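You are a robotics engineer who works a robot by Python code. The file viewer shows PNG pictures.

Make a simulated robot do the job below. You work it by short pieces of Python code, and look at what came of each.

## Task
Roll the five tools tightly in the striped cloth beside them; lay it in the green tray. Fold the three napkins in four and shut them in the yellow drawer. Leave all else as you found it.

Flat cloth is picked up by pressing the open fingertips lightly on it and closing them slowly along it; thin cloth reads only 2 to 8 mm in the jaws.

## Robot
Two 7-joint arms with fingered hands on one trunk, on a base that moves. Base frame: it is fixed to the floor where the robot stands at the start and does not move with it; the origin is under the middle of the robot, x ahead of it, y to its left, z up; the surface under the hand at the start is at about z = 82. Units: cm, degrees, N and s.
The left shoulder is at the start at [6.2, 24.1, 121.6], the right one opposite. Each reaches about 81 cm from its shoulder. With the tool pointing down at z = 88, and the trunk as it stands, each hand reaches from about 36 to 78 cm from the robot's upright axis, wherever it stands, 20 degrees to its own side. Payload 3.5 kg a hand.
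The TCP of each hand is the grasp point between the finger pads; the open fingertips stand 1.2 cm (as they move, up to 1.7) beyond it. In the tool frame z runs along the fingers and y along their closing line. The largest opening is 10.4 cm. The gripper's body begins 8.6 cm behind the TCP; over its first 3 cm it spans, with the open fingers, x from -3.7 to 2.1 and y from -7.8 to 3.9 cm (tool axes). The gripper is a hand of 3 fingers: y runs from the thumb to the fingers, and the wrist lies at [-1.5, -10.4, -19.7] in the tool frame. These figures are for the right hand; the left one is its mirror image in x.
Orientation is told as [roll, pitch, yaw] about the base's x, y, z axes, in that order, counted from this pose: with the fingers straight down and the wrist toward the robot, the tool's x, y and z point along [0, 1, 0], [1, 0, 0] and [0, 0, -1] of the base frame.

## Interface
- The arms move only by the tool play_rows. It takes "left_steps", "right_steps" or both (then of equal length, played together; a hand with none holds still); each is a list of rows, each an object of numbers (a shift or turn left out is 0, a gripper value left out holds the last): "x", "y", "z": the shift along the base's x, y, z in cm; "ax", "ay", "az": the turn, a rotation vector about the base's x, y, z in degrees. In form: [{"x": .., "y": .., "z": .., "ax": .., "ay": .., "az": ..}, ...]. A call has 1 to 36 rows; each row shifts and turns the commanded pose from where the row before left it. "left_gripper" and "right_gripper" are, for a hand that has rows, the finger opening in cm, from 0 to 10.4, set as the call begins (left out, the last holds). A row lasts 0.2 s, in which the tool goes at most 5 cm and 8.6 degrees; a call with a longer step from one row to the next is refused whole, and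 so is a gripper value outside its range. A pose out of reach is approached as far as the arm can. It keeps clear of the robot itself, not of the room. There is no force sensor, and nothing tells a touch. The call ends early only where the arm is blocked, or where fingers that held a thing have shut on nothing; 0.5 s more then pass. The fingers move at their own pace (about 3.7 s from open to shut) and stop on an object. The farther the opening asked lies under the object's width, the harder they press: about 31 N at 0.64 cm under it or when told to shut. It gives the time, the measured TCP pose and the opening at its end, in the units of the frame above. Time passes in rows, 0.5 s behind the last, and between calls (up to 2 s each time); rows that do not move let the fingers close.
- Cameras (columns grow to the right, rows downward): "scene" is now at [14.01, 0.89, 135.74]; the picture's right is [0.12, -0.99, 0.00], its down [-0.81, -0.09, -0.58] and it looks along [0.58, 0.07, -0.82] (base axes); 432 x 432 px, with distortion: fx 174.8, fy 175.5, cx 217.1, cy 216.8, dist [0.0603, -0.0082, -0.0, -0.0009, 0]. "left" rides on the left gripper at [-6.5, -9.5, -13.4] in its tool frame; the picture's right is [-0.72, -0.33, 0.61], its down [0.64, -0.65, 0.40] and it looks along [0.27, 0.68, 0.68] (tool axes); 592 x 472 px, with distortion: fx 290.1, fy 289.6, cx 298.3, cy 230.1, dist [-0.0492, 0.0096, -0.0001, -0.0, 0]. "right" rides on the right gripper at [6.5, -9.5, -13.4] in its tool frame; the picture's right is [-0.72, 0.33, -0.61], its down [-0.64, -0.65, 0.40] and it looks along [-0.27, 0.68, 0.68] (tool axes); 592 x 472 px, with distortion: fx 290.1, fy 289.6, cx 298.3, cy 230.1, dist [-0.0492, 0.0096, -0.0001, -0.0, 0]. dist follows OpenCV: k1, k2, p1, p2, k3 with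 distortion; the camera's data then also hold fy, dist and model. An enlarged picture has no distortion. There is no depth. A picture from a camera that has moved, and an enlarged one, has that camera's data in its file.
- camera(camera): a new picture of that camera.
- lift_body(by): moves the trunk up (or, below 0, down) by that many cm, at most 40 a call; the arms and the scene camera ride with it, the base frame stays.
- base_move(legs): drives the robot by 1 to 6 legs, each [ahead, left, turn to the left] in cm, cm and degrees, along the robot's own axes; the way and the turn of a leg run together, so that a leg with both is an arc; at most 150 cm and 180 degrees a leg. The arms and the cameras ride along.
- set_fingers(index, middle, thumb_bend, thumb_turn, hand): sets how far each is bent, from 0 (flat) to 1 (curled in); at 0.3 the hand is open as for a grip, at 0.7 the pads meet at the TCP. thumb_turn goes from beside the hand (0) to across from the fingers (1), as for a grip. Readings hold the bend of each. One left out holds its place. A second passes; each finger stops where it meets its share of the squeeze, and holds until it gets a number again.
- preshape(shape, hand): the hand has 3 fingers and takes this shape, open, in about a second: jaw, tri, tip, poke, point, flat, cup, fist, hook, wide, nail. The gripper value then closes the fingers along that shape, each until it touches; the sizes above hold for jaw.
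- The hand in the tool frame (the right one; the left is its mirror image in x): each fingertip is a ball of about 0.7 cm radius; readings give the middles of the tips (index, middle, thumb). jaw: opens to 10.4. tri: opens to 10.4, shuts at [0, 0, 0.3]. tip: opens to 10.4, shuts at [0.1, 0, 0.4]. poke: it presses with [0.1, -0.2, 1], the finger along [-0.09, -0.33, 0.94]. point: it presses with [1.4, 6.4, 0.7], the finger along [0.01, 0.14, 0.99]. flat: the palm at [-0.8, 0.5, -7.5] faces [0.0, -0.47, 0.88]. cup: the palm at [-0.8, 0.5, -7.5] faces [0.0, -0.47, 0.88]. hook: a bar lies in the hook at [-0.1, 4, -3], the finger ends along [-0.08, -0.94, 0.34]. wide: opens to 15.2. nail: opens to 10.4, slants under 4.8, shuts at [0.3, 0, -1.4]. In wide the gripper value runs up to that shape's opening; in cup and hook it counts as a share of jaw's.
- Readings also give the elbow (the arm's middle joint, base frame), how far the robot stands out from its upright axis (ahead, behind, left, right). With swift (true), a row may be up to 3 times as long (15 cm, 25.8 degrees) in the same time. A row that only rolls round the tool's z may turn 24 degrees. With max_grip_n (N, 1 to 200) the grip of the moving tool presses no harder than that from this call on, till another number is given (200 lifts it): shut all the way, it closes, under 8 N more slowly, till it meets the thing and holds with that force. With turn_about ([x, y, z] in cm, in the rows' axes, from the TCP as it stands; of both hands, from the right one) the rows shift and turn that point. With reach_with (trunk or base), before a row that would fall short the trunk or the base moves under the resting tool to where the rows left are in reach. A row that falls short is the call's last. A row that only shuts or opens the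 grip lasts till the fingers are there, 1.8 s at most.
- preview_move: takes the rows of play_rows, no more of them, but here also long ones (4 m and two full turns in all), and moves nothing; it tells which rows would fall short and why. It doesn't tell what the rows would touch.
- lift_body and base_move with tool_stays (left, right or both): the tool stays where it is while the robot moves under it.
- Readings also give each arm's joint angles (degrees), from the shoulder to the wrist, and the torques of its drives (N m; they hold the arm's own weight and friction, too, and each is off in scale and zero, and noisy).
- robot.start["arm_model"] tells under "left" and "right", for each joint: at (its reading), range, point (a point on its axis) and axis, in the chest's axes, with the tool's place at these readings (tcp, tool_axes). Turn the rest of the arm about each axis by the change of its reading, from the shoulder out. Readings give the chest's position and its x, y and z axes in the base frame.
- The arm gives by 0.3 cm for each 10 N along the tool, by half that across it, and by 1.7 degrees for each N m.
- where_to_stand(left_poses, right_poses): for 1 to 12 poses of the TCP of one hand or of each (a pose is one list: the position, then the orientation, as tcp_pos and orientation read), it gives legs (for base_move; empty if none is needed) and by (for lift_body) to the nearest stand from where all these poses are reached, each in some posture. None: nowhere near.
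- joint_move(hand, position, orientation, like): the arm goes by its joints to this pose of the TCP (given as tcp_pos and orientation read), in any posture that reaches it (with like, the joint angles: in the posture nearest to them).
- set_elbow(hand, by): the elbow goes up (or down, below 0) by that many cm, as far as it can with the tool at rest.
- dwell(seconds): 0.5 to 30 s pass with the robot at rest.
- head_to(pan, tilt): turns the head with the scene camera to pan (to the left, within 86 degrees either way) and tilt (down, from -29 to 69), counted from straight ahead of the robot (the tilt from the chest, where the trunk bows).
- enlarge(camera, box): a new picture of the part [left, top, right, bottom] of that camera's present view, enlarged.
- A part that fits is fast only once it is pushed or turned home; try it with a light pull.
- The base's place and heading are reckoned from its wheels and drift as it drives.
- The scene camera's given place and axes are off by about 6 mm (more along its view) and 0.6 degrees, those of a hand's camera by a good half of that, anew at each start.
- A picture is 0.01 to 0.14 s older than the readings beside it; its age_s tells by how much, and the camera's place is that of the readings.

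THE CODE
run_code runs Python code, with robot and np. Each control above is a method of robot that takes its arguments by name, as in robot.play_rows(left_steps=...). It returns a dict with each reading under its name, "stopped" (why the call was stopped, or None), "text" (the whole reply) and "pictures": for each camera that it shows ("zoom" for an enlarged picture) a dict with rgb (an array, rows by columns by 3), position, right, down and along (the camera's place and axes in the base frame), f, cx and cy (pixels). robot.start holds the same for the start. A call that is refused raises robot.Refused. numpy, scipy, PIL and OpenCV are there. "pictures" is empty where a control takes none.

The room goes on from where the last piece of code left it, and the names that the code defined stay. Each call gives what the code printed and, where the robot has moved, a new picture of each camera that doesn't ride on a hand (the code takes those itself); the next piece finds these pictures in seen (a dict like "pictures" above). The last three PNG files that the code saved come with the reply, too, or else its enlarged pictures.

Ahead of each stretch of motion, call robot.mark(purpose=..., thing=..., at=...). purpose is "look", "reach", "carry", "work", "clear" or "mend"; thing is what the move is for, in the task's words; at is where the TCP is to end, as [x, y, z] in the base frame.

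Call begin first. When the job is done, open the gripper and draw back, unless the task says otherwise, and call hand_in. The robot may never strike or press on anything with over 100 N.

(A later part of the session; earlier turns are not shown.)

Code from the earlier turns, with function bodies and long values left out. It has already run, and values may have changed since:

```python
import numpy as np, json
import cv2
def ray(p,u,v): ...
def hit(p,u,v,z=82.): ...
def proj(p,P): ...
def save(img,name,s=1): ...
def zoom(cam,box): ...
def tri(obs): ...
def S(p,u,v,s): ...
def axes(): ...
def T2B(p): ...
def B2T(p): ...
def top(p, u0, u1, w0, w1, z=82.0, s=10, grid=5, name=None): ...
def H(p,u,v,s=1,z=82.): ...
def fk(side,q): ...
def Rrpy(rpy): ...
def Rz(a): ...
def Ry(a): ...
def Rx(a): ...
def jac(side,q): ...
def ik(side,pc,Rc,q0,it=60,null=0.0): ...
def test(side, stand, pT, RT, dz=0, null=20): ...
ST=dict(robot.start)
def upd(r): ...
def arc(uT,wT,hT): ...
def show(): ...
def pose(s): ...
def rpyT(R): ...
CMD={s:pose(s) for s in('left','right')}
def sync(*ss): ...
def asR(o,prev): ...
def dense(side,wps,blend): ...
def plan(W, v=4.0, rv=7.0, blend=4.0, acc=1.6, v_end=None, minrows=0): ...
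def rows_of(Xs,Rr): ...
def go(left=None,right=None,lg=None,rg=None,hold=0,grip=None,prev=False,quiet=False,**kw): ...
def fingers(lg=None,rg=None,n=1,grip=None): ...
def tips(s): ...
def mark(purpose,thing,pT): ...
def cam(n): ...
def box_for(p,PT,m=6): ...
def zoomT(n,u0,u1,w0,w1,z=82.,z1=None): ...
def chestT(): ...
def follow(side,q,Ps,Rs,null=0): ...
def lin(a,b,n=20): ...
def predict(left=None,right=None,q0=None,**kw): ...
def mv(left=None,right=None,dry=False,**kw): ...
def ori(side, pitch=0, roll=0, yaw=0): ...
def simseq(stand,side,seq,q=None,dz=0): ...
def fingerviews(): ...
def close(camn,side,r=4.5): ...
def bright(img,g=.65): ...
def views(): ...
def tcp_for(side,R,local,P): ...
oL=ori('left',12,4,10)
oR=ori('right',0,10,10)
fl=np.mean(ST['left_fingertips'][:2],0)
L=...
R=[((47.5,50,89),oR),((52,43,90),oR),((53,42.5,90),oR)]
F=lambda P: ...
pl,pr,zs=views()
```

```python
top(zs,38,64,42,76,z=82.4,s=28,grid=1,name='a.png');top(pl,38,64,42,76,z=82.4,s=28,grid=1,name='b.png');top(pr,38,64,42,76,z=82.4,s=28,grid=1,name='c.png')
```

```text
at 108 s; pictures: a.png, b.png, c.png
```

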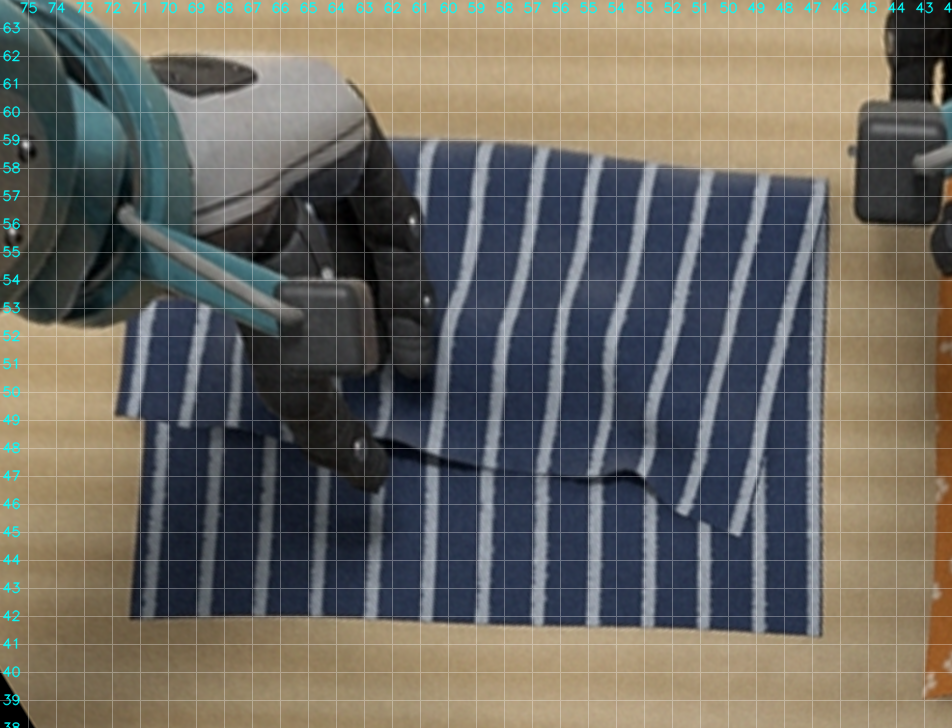

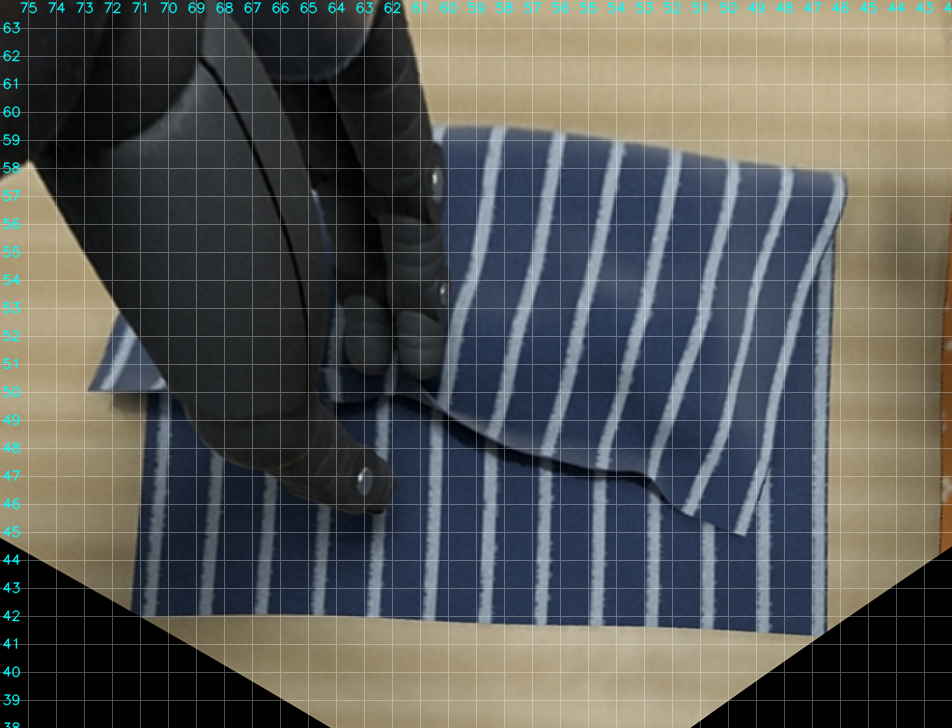

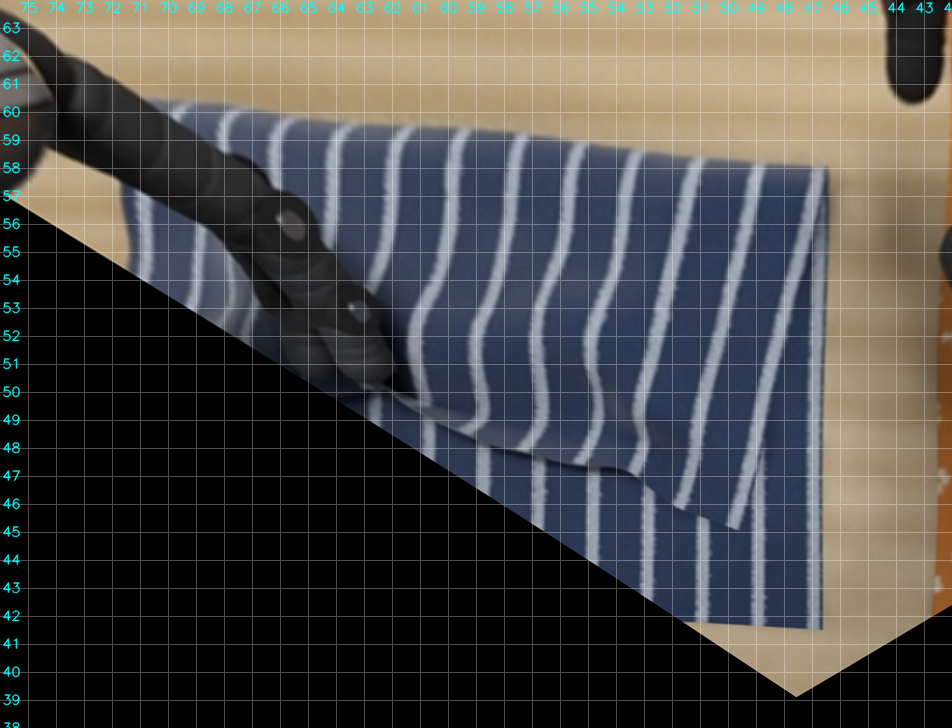

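```python
mark('work','striped cloth with the tools',(54.5,63.4,83.6))
oL=ori('left',0,14,6);oR=ori('right',0,14,6)
L=[((49.5,62,88.5),None),((54.7,63.4,88),oL),((54.7,63.4,86),oL)];R=[((53,46,90),None),((54.1,54.2,88.5),oR),((54.1,54.2,86),oR)]
mv(L,R,dry=True,v=1.5,acc=.6,blend=2)
mv(L,R,lg=10.4,rg=10.4,v=1.5,acc=.6,blend=2)
print(tips('left').round(2),tips('right').round(2))
pl,pr,zs=views()
```

```text
left q [ 35.  23. -36. 101.  34. -70.  25.] elb end [20. 81. 98.] max w 81.6 min z 97.6 err 0.0
right q [ 47.  16. -65. 104.  11. -84.  80.] elb end [ 40.  20. 100.] max w 19.9 min z 99.8 err 0.0
12 rows: every row is in reach
left fingertips at the last pose, as now bent (base frame): [[82.3, 18.9, 85.7], [83.4, 20.2, 85.3], [79.3, 22.3, 85.7]]
right fingertips at the last pose, as now bent (base frame): [[77.6, 13.2, 85.8], [76.8, 11.7, 85.4], [73.4, 14.8, 85.7]]
t 110.6 stop None | base [ 7.1 43. ] 13.2 out [59.0, 24.0, 42.0, 36.0] chest [ 11.   43.9 121.8]
  left [54.71 63.44 85.97] [-13.8   0.   -6.1] w 10.2 [0.3, 0.3, 0.33, 0.97] elb [20. 81. 98.] q [ 35.  23. -36. 101.  34. -70.  25.]
  right [54.05 54.18 86.  ] [13.8  0.   6.1] w 9.7 [0.33, 0.3, 0.34, 0.98] elb [ 40.  20. 100.] q [ 48.  16. -66. 104.  11. -84.  81.]
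[[60.44 62.22 85.86]
 [60.72 63.76 85.26]
 [48.87 64.09 85.77]] [[59.35 55.41 85.83]
 [60.07 53.81 85.34]
 [48.04 53.51 85.95]]
at 112 s; pictures: scene, a.png, b.png, c.png
```

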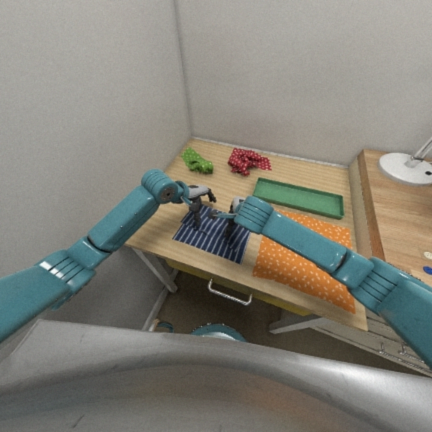

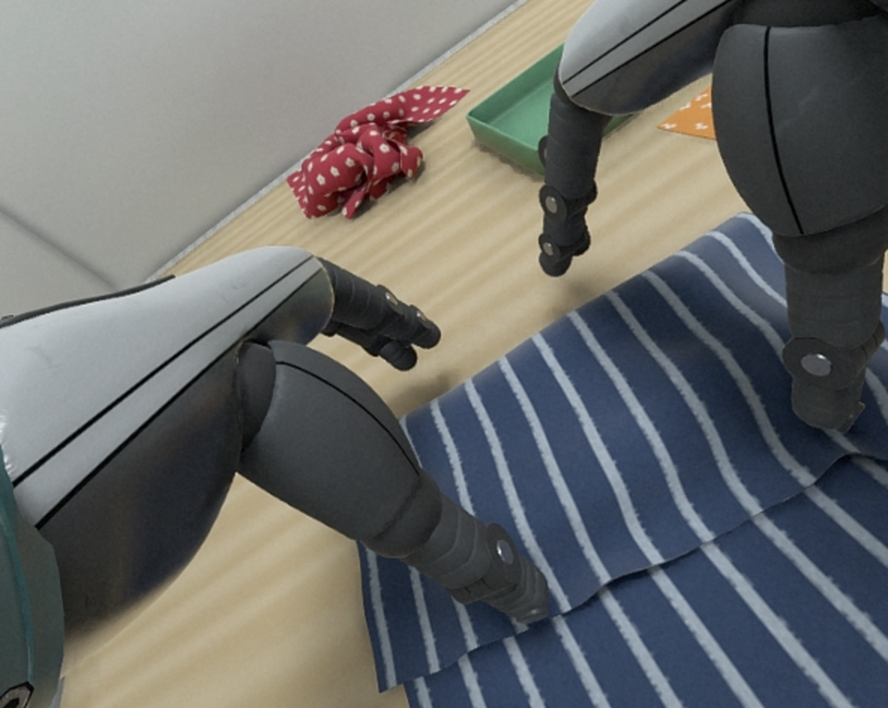

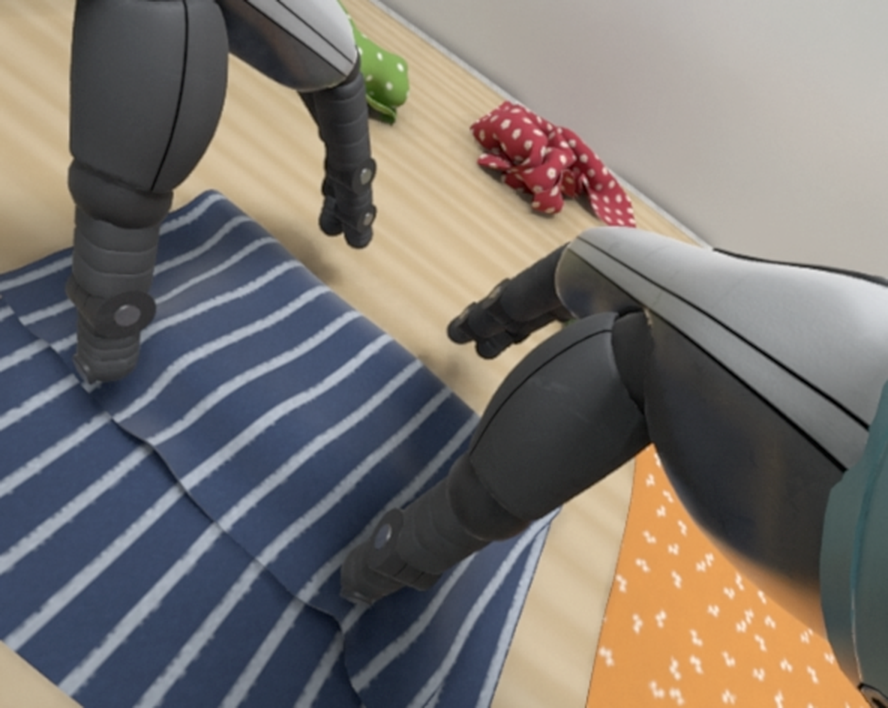

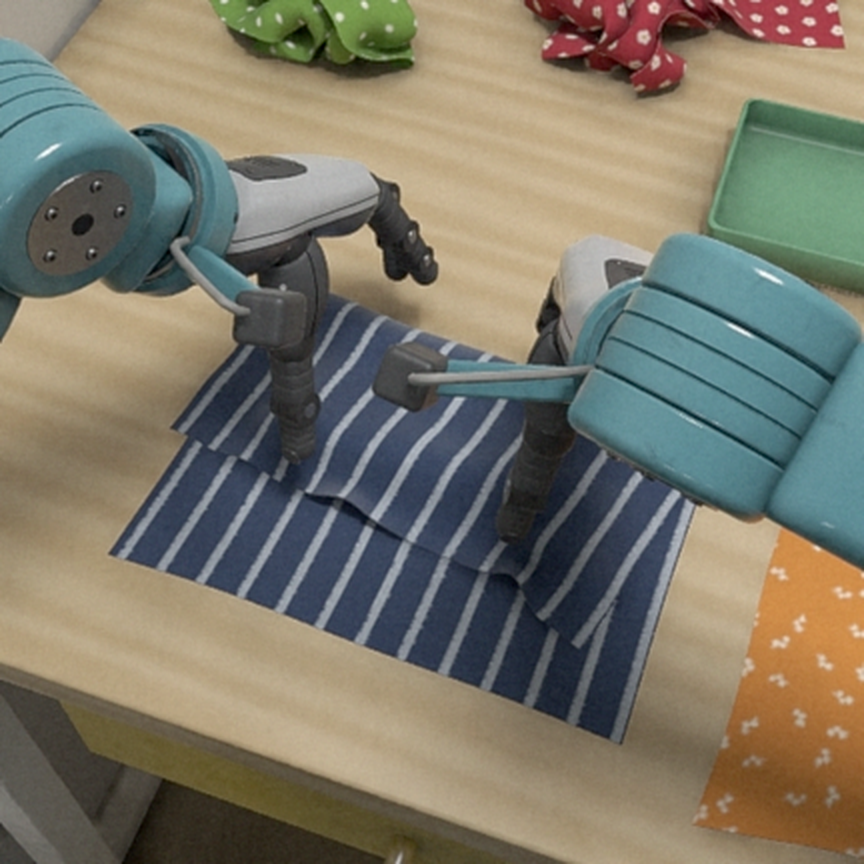

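```python
mv([((54.4,63.4,83.6),oL)],[((54.0,54.2,83.6),oR)],v=1,acc=.5,quiet=True)
print(pose('left')[0].round(2),pose('right')[0].round(2))
mv([((54.8,63.4,83.6),oL)],[((54.5,54.2,83.6),oR)],lg=7.4,rg=7.4,grip=7,v=.1,hold=2)
print(tips('left').round(2),tips('right').round(2))
pl,pr,zs=views()
```

```text
[54.34 63.44 83.57] [54.01 54.18 83.62]
t 117.3 stop None | base [ 7.1 43. ] 13.2 out [59.0, 24.0, 41.0, 36.0] chest [ 11.   43.9 121.8]
  left [54.76 63.42 83.6 ] [-13.9   0.   -6. ] w 7.15 [0.44, 0.42, 0.42, 0.99] elb [19. 81. 97.] q [ 33.  22. -36.  98.  33. -67.  24.]
  right [54.4  54.23 83.75] [13.9  0.1  6.1] w 6.94 [0.44, 0.44, 0.43, 0.98] elb [39. 20. 99.] q [ 46.  16. -66. 100.  10. -80.  81.]
[[58.72 62.31 83.38]
 [59.08 63.91 82.96]
 [50.28 63.79 83.29]] [[58.48 55.35 83.45]
 [58.52 53.77 83.11]
 [49.85 53.93 83.5 ]]
at 117 s; pictures: scene, a.png, b.png, c.png
```

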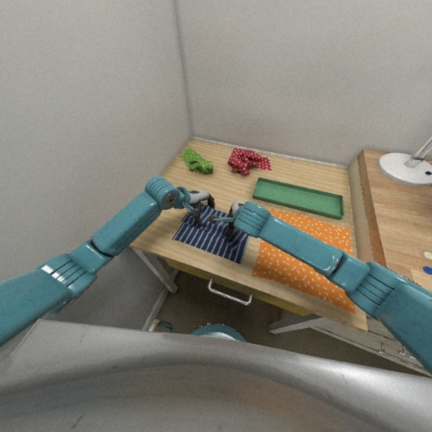

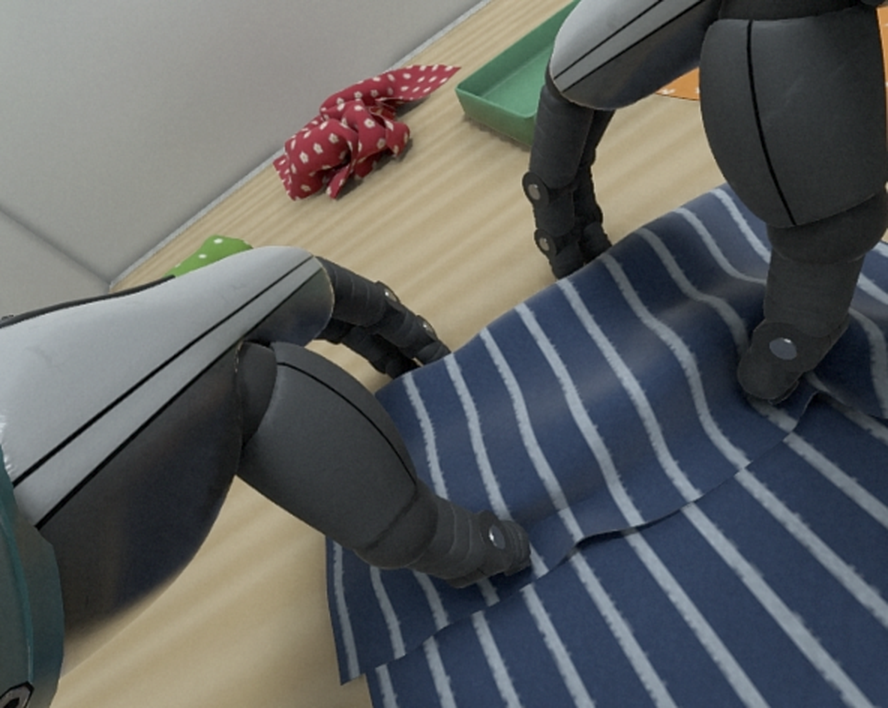

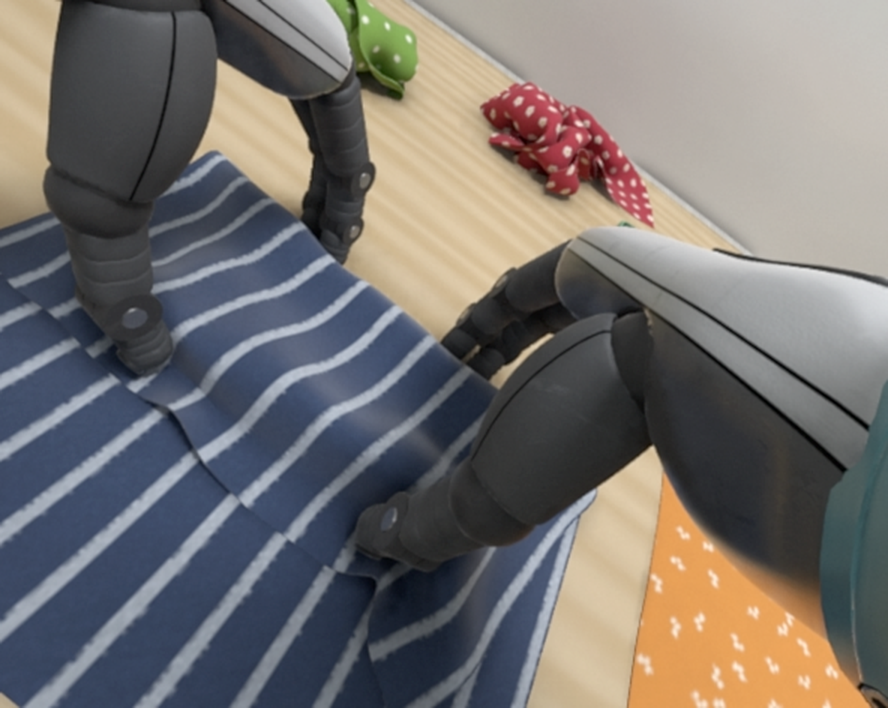

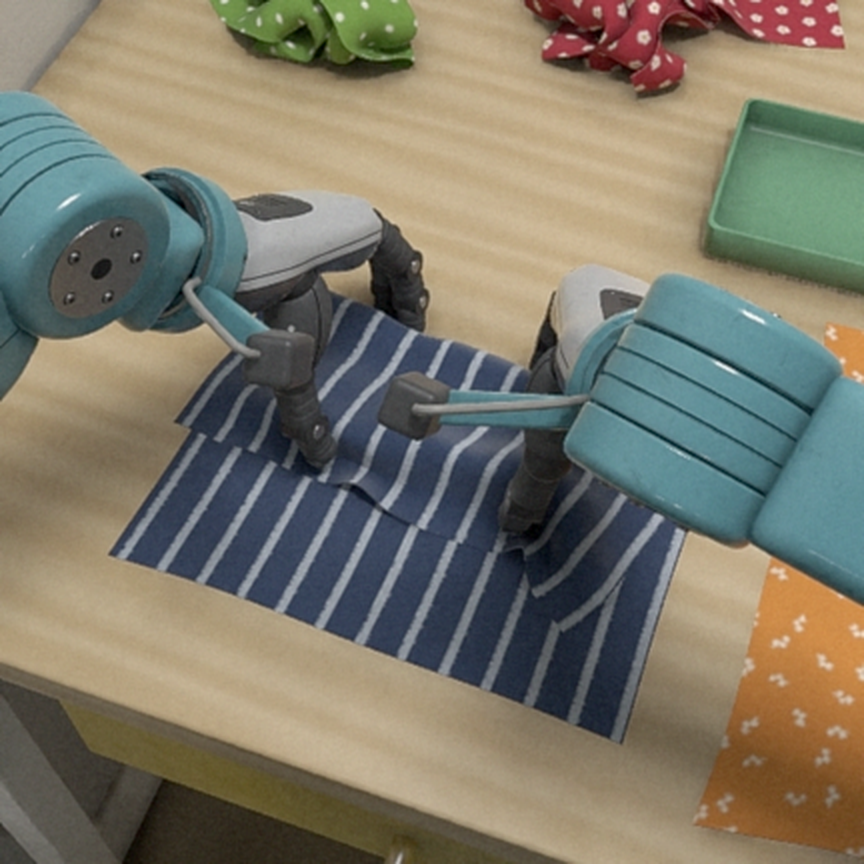

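```python
mv([((55.7,63.4,83.55),oL)],[((55.5,54.2,83.55),oR)],lg=5.2,rg=5.2,grip=7,v=.25,hold=2)
print(tips('left').round(2),tips('right').round(2))
pl,pr,zs=views()
```

```text
t 119.2 stop None | base [ 7.1 43. ] 13.2 out [59.0, 24.0, 41.0, 36.0] chest [ 10.9  43.8 121.8]
  left [55.65 63.42 83.69] [-13.9  -0.2  -6. ] w 5.39 [0.5, 0.5, 0.49, 1.0] elb [20. 81. 97.] q [ 35.  22. -36.  96.  34. -66.  23.]
  right [55.43 54.24 84.  ] [14.1  0.1  6. ] w 5.27 [0.5, 0.51, 0.49, 0.99] elb [ 39.  20. 100.] q [ 47.  16. -66.  99.  11. -79.  80.]
[[58.85 62.36 83.38]
 [59.03 63.98 83.15]
 [52.05 63.7  83.41]] [[58.49 55.13 83.76]
 [58.59 53.59 83.42]
 [51.79 54.11 83.72]]
at 120 s; pictures: scene, a.png, b.png, c.png
```

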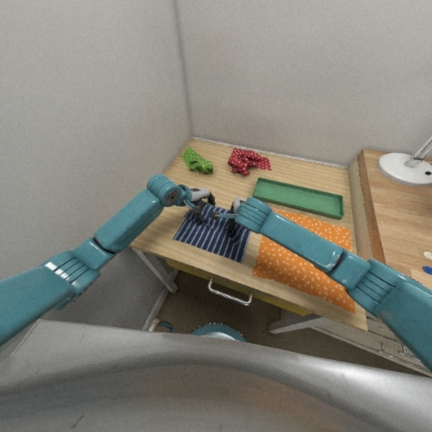

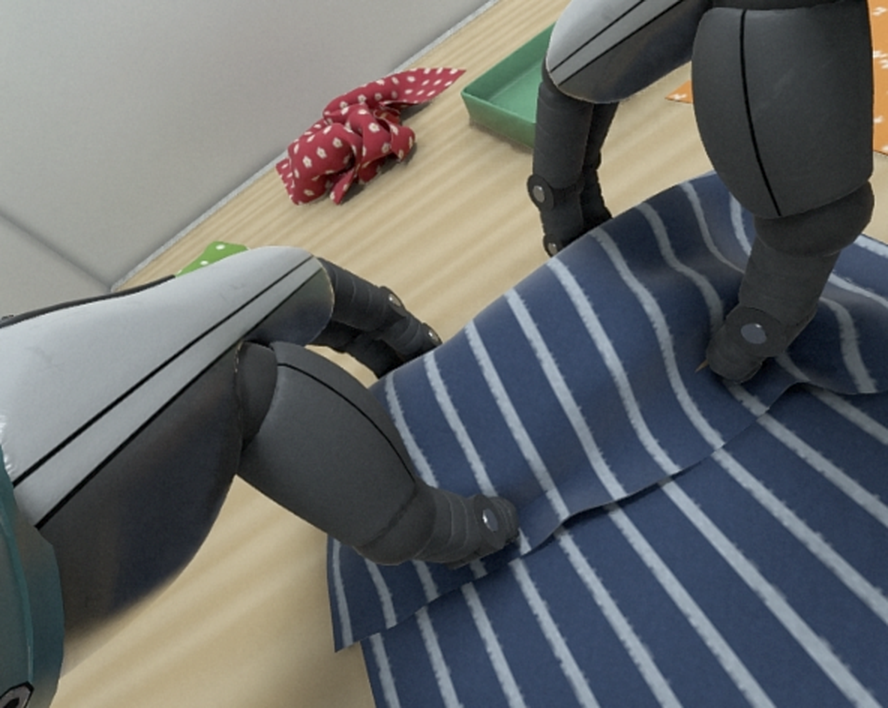

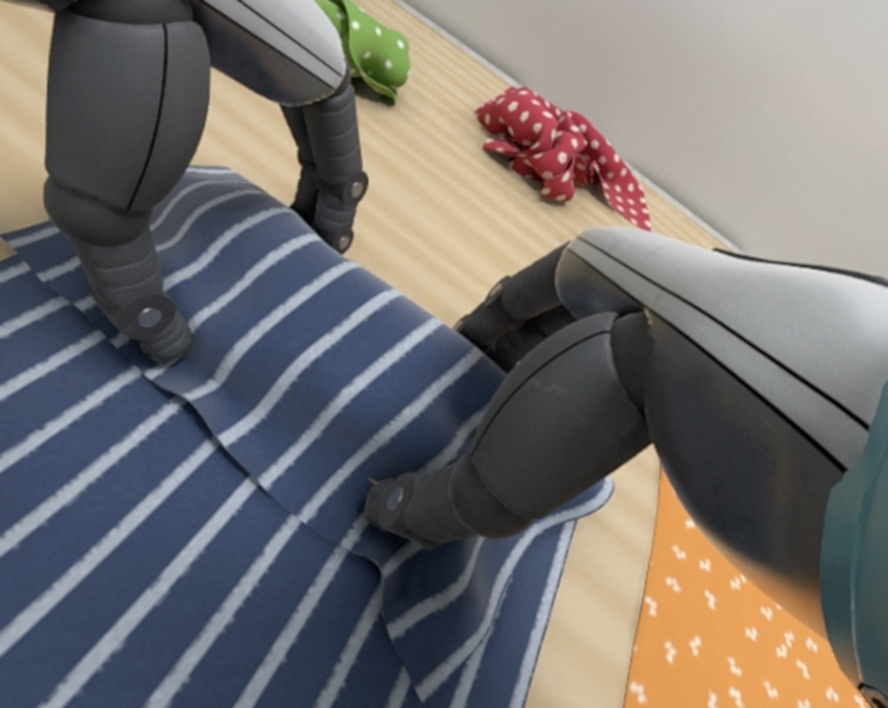

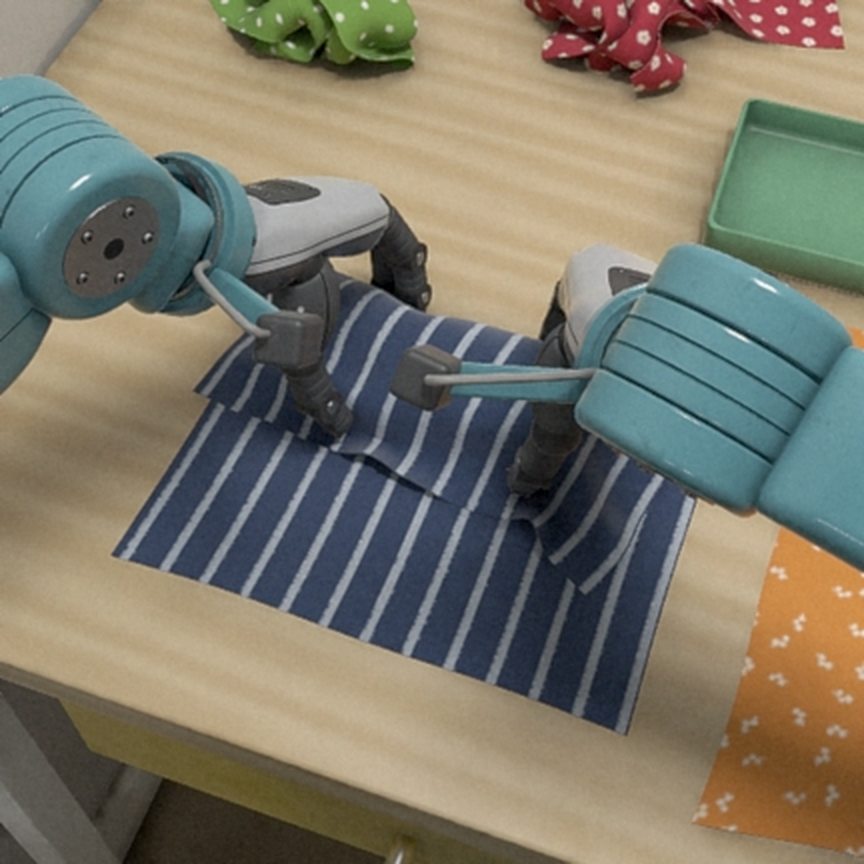

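```python
def samp(p,PT):
    uv=proj(p,T2B(PT.reshape(-1,3))).reshape(PT.shape[:-1]+(2,)).astype(np.float32)
    g=cv2.cvtColor(np.ascontiguousarray(p['rgb']),cv2.COLOR_RGB2GRAY).astype(np.float32)
    sh=uv.shape; o=cv2.remap(g,uv[...,0].reshape(-1,sh[-2]),uv[...,1].reshape(-1,sh[-2]),cv2.INTER_LINEAR,borderValue=0)
    return o.reshape(sh[:-1])
def section(pa,pb,w0,w1,u0=44,u1=62,z0=81.5,z1=89,name='c.png',marks=True,s=50):
    us=np.arange(u0,u1,.05);zz=np.arange(z1,z0,-.05);ws=np.arange(w0,w1,.05)
    ZZ,UU,WW=np.meshgrid(zz,us,ws,indexing='ij');PT=np.stack([UU,WW,ZZ],-1)
    A=samp(pa,PT);B=samp(pb,PT)
    A=A-A.mean(-1,keepdims=True);B=B-B.mean(-1,keepdims=True)
    n=(A*B).sum(-1)/np.sqrt(((A*A).sum(-1)+2000)*((B*B).sum(-1)+2000))
    im=(np.clip(n,0,1)**3*255).astype(np.uint8);im=cv2.resize(im,None,fx=s/20,fy=s/20);im=np.dstack([im]*3).copy()
    for u in range(int(np.ceil(u0)),int(u1)+1):
        x=int((u-u0)*s);cv2.line(im,(x,0),(x,im.shape[0]),(60,60,120),1);cv2.putText(im,str(u),(x-9,12),0,.45,(0,255,255),1)
    for z in range(int(np.ceil(z0)),int(z1)+1):
        y=int((z1-z)*s);cv2.line(im,(0,y),(im.shape[1],y),(60,60,120),1);cv2.putText(im,str(z),(2,y+4),0,.45,(0,255,255),1)
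    if marks:
        for sd,col in(('left',(255,80,80)),('right',(80,255,80))):
            for t in tips(sd): cv2.circle(im,(int((t[0]-u0)*s),int((z1-t[2])*s)),int(.72*s),col,1)
    if name: save(im,name)
    return im
_=section(pl,pr,56,61.5)
```

```text
Traceback (most recent call last):
  File "code53", line 23, in <module>
    _=section(pl,pr,56,61.5)
  File "code53", line 10, in section
    A=samp(pa,PT);B=samp(pb,PT)
  File "code53", line 5, in samp
    sh=uv.shape; o=cv2.remap(g,uv[...,0].reshape(-1,sh[-2]),uv[...,1].reshape(-1,sh[-2]),cv2.INTER_LINEAR,borderValue=0)
                   ~~~~~~~~~^^^^^^^^^^^^^^^^^^^^^^^^^^^^^^^^^^^^^^^^^^^^^^^^^^^^^^^^^^^^^^^^^^^^^^^^^^^^^^^^^^^^^^^^^^^^
cv2.error: OpenCV(4.12.0) /io/opencv/modules/imgproc/src/imgwarp.cpp:1713: error: (-215:Assertion failed) dst.cols < SHRT_MAX && dst.rows < SHRT_MAX && src.cols < SHRT_MAX && src.rows < SHRT_MAX in function 'remap'
at 120 s; pictures: none, as the robot has not moved
```

```python
from scipy.ndimage import map_coordinates
def samp(p,PT):
    uv=proj(p,T2B(PT.reshape(-1,3)))
    g=cv2.cvtColor(np.ascontiguousarray(p['rgb']),cv2.COLOR_RGB2GRAY).astype(np.float32)
    return map_coordinates(g,[uv[:,1],uv[:,0]],order=1,cval=0).reshape(PT.shape[:-1])
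a=section(pl,pr,56,61.5,name=None);b=section(pl,zs,56,61.5,name=None);save(np.vstack([a,b]),'c.png')
```

```text
at 120 s; pictures: c.png
```

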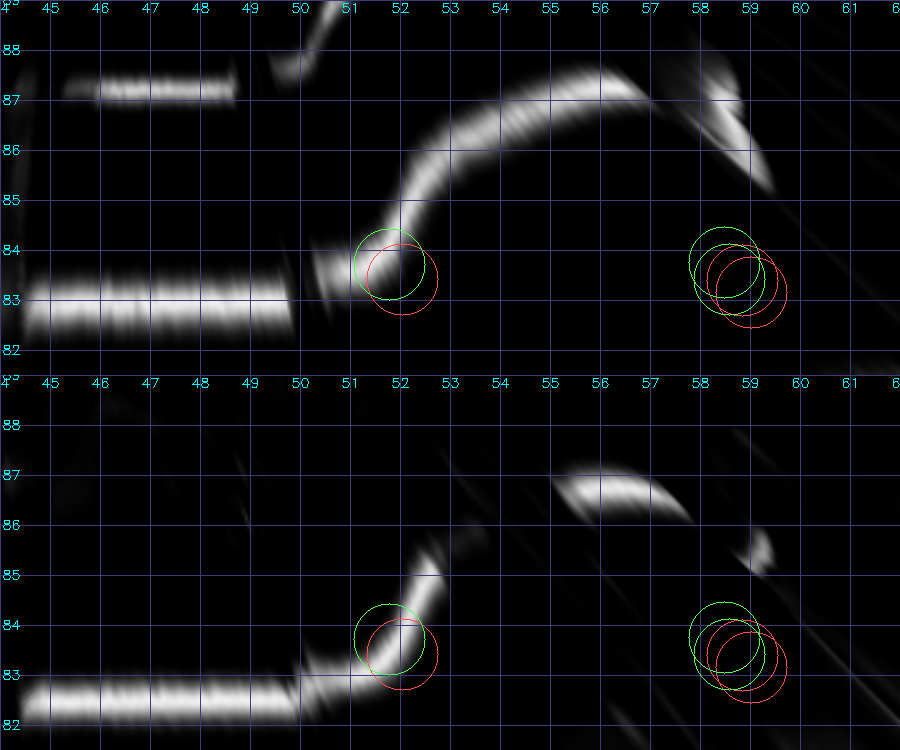

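```python
def about(side,local,Rn,shift=(0,0,0)):
    p,R=CMD[side]; P=p+R@np.array(local,float)+np.array(shift,float); return (P-Rn@np.array(local,float),Rn)
def pitch_path(side,local,p0,p1,roll=14,yaw=6,shift=(0,0,0),n=4):
    return [about(side,local,ori(side,p0+(p1-p0)*t,roll,yaw),np.array(shift)*t) for t in np.linspace(0,1,n+1)[1:]]
mark('work','striped cloth with the tools',(55.5,54.2,83.6))
upd(robot.set_fingers(hand='right',index=.39,middle=.39));print(ST['right_bend'],tips('right').round(2))
th=ST['right_fingertips'][2]
mv(None,pitch_path('right',th,0,-31),rv=6,v=1.5,acc=.8,quiet=True)
upd(robot.set_fingers(hand='right',index=.52,middle=.52));show();print(tips('right').round(2))
pl,pr,zs=views()
```

```text
[0.39, 0.42, 0.49, 1.0] [[60.03 55.28 83.4 ]
 [59.94 53.68 82.9 ]
 [52.36 53.98 83.25]]
t 124.0 stop None | base [ 7.1 43. ] 13.2 out [59.0, 24.0, 41.0, 36.0] chest [ 11.   43.8 121.8]
  left [55.67 63.42 83.59] [-13.9   0.   -6. ] w 4.46 [0.54, 0.53, 0.52, 1.0] elb [20. 81. 97.] q [ 35.  22. -37.  96.  34. -66.  23.]
  right [54.85 54.16 85.16] [ 10.5 -30.7   7.1] w 5.11 [0.48, 0.51, 0.5, 1.0] elb [37. 19. 98.] q [ 41.  17. -80. 103. -30. -79.  93.]
[[57.89 55.18 86.66]
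 [57.98 53.53 86.25]
 [52.35 53.97 83.32]]
at 124 s; pictures: scene, a.png, b.png, c.png
```

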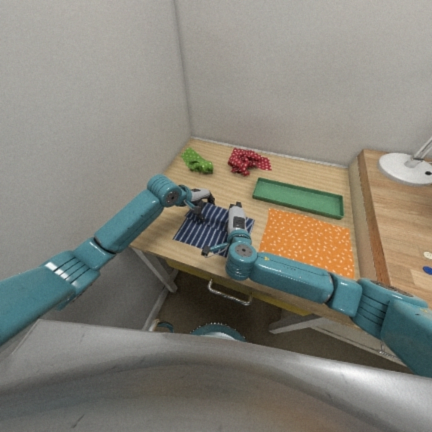

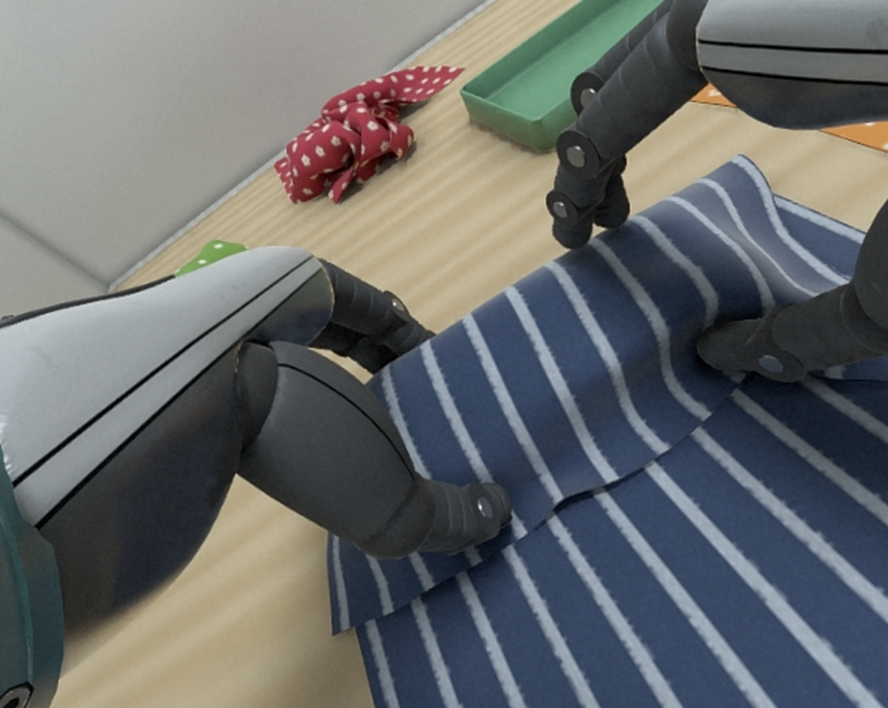

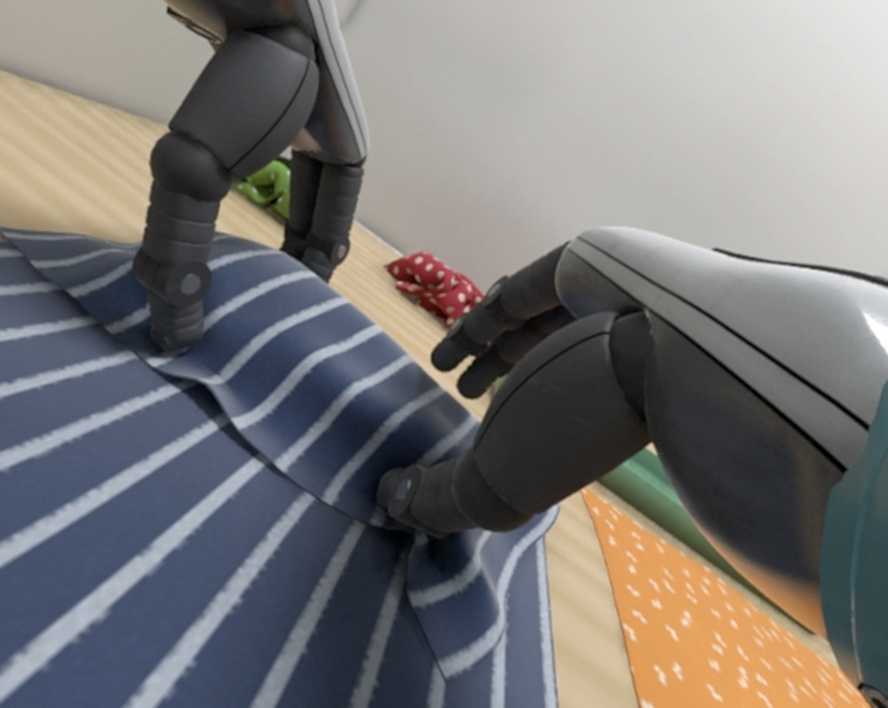

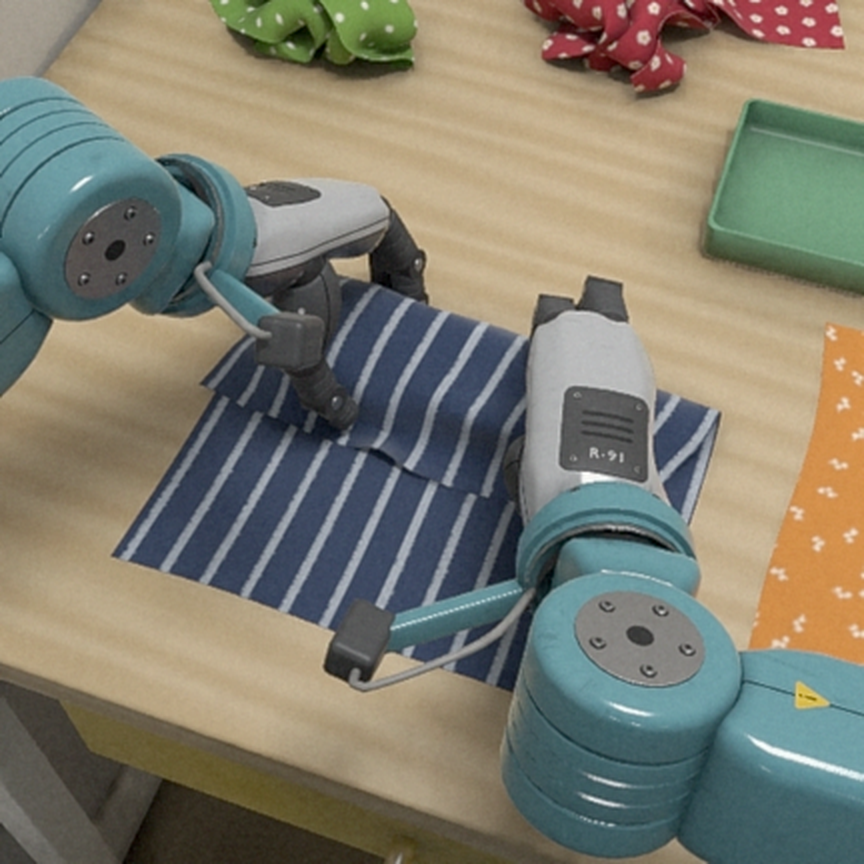

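```python
a=section(pl,zs,56,60.5,name=None,u0=46,u1=64);b=section(pl,pr,55.5,60,name=None,u0=46,u1=64);save(np.vstack([a,b]),'c.png')
top(zs,44,64,42,76,z=83.2,s=28,grid=1,name='a.png');top(pl,44,64,42,76,z=83.2,s=28,grid=1,name='b.png')
```

```text
at 124 s; pictures: c.png, a.png, b.png
```

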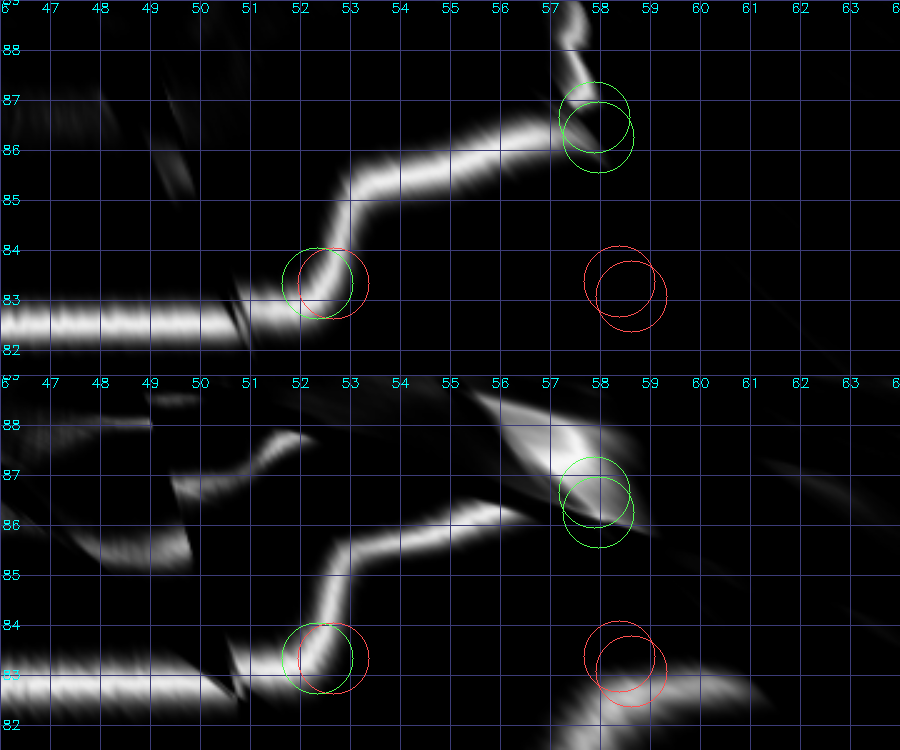

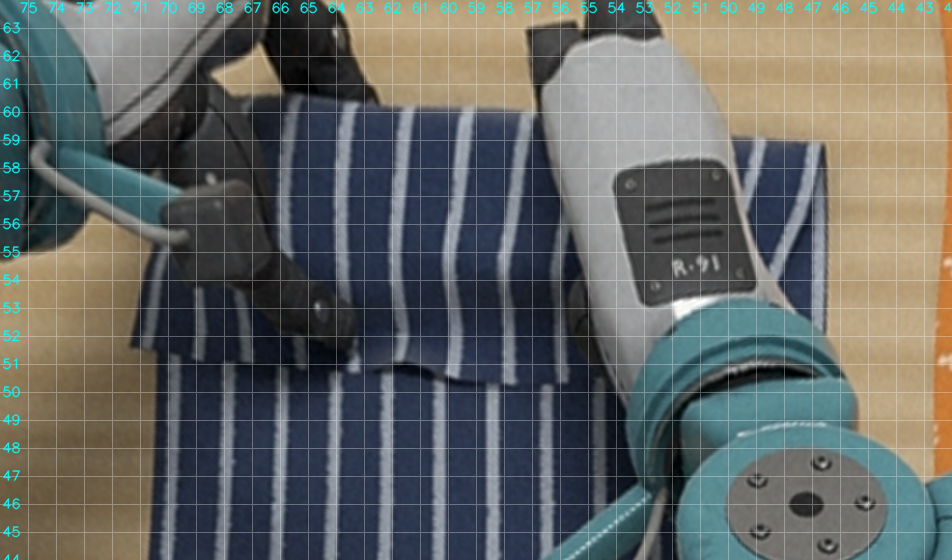

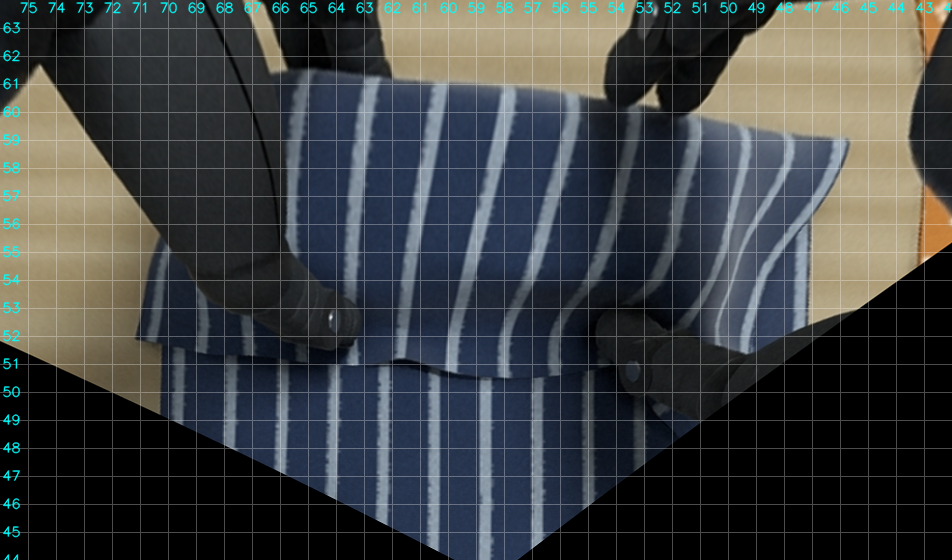

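```python
upd(robot.set_fingers(hand='right',index=.56,middle=.56));print(ST['right_bend'],tips('right').round(2))
mv(None,pitch_path('right',th,-31,0),rv=4,v=1,acc=.8);print(tips('right').round(2))
pl,pr,zs=views()
a=section(pl,zs,56,60.5,name=None,u0=46,u1=64);b=section(pl,pr,56,61,name=None,u0=46,u1=64);save(np.vstack([a,b]),'c.png')
```

```text
[0.53, 0.56, 0.53, 1.0] [[57.3  55.16 86.32]
 [57.47 53.43 85.96]
 [52.35 53.97 83.32]]
t 127.1 stop None | base [ 7.1 43. ] 13.2 out [59.0, 24.0, 41.0, 37.0] chest [ 11.   43.9 121.8]
  left [55.66 63.42 83.58] [-13.9   0.   -6.1] w 4.46 [0.54, 0.53, 0.52, 1.0] elb [20. 81. 97.] q [ 35.  22. -37.  96.  34. -66.  23.]
  right [55.5  54.16 83.68] [14.   0.   6.2] w 4.54 [0.53, 0.55, 0.52, 1.0] elb [ 39.  20. 100.] q [ 47.  16. -66.  99.  11. -78.  80.]
[[58.2  55.17 83.41]
 [58.17 53.44 83.03]
 [52.28 53.9  83.32]]
at 127 s; pictures: scene, a.png, b.png, c.png
```

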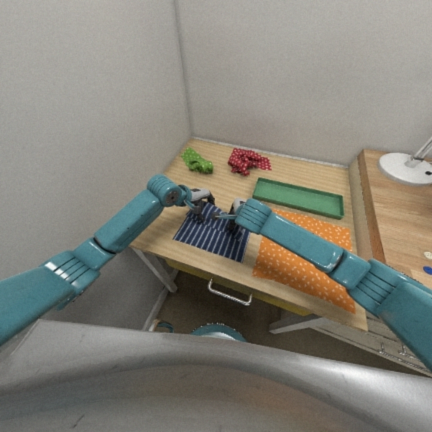

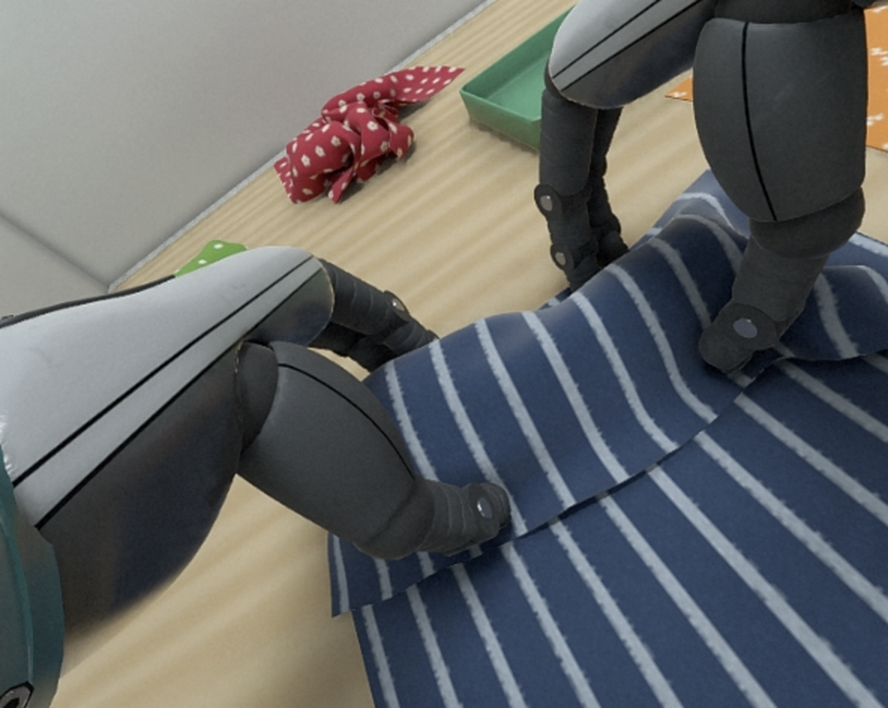

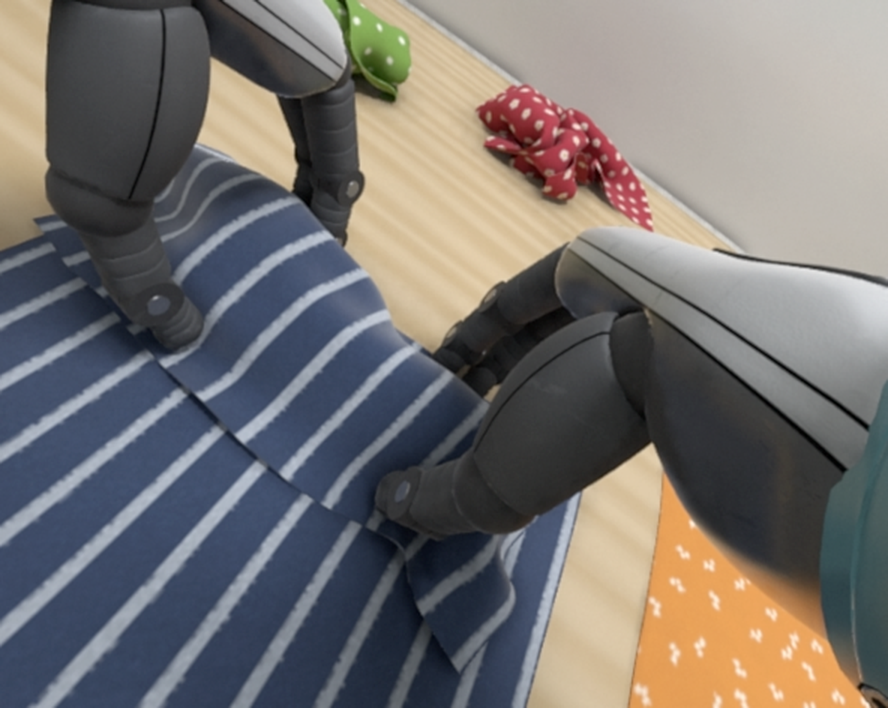

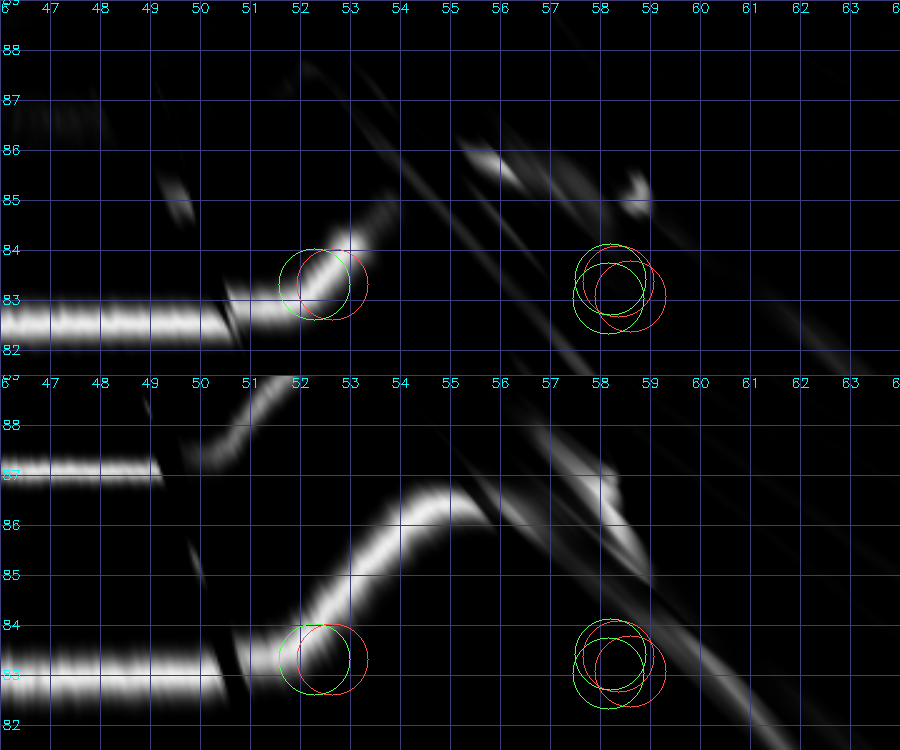

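```python
fingers(rg=4.0,grip=7,n=2);print(ST['right_gripper_width'],tips('right').round(2))
upd(robot.set_fingers(hand='left',index=.42,middle=.42));print(ST['left_bend'],tips('left').round(2))
thl=ST['left_fingertips'][2]
mv(pitch_path('left',thl,0,-34),None,dry=True)
mv(pitch_path('left',thl,0,-34),None,rv=6,v=1.5,acc=.8,quiet=True)
upd(robot.set_fingers(hand='left',index=.58,middle=.58));print(tips('left').round(2))
mv(pitch_path('left',thl,-34,0),None,rv=4,v=1,acc=.8,quiet=True)
fingers(lg=4.0,grip=7,n=2);show();print(tips('left').round(2),tips('right').round(2))
pl,pr,zs=views()
save(np.hstack([bright(pl['rgb'],.8),bright(pr['rgb'],.8)]),'a.png');section(pl,pr,56,61,name='b.png',u0=46,u1=64);save(bright(zs['rgb'],.8),'c.png',2)
```

```text
4.22 [[58.11 55.14 83.46]
 [58.28 53.51 83.17]
 [52.45 53.95 83.36]]
[0.42, 0.44, 0.52, 1.0] [[59.82 62.27 83.33]
 [59.83 63.93 82.97]
 [52.63 63.67 83.33]]
left q [ 13.  25. -31. 107.  12. -27.  22.] elb end [10. 80. 94.] max w 81.0 min z 93.9 err 0.0
8 rows: every row is in reach
left fingertips at the last pose, as now bent (base frame): [[83.7, 17.7, 87.3], [84.8, 18.9, 87.0], [79.6, 22.2, 83.3]]
[[57.43 62.54 86.48]
 [57.97 64.12 86.45]
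 [52.62 63.59 83.27]]
t 136.3 stop None | base [ 7.1 43. ] 13.2 out [59.0, 24.0, 41.0, 37.0] chest [ 11.   43.8 121.8]
  left [55.63 63.47 83.7 ] [-14.    0.   -5.9] w 4.16 [0.54, 0.55, 0.54, 1.0] elb [20. 81. 97.] q [ 35.  22. -36.  96.  34. -66.  23.]
  right [55.45 54.21 83.87] [14.1 -0.   6.2] w 4.07 [0.56, 0.56, 0.54, 1.0] elb [ 39.  20. 100.] q [ 47.  16. -66.  99.  11. -78.  80.]
[[58.33 62.59 83.44]
 [58.38 64.16 83.14]
 [52.73 63.77 83.37]] [[57.99 55.14 83.64]
 [58.11 53.51 83.18]
 [52.38 54.13 83.57]]
at 137 s; pictures: scene, a.png, b.png, c.png
```

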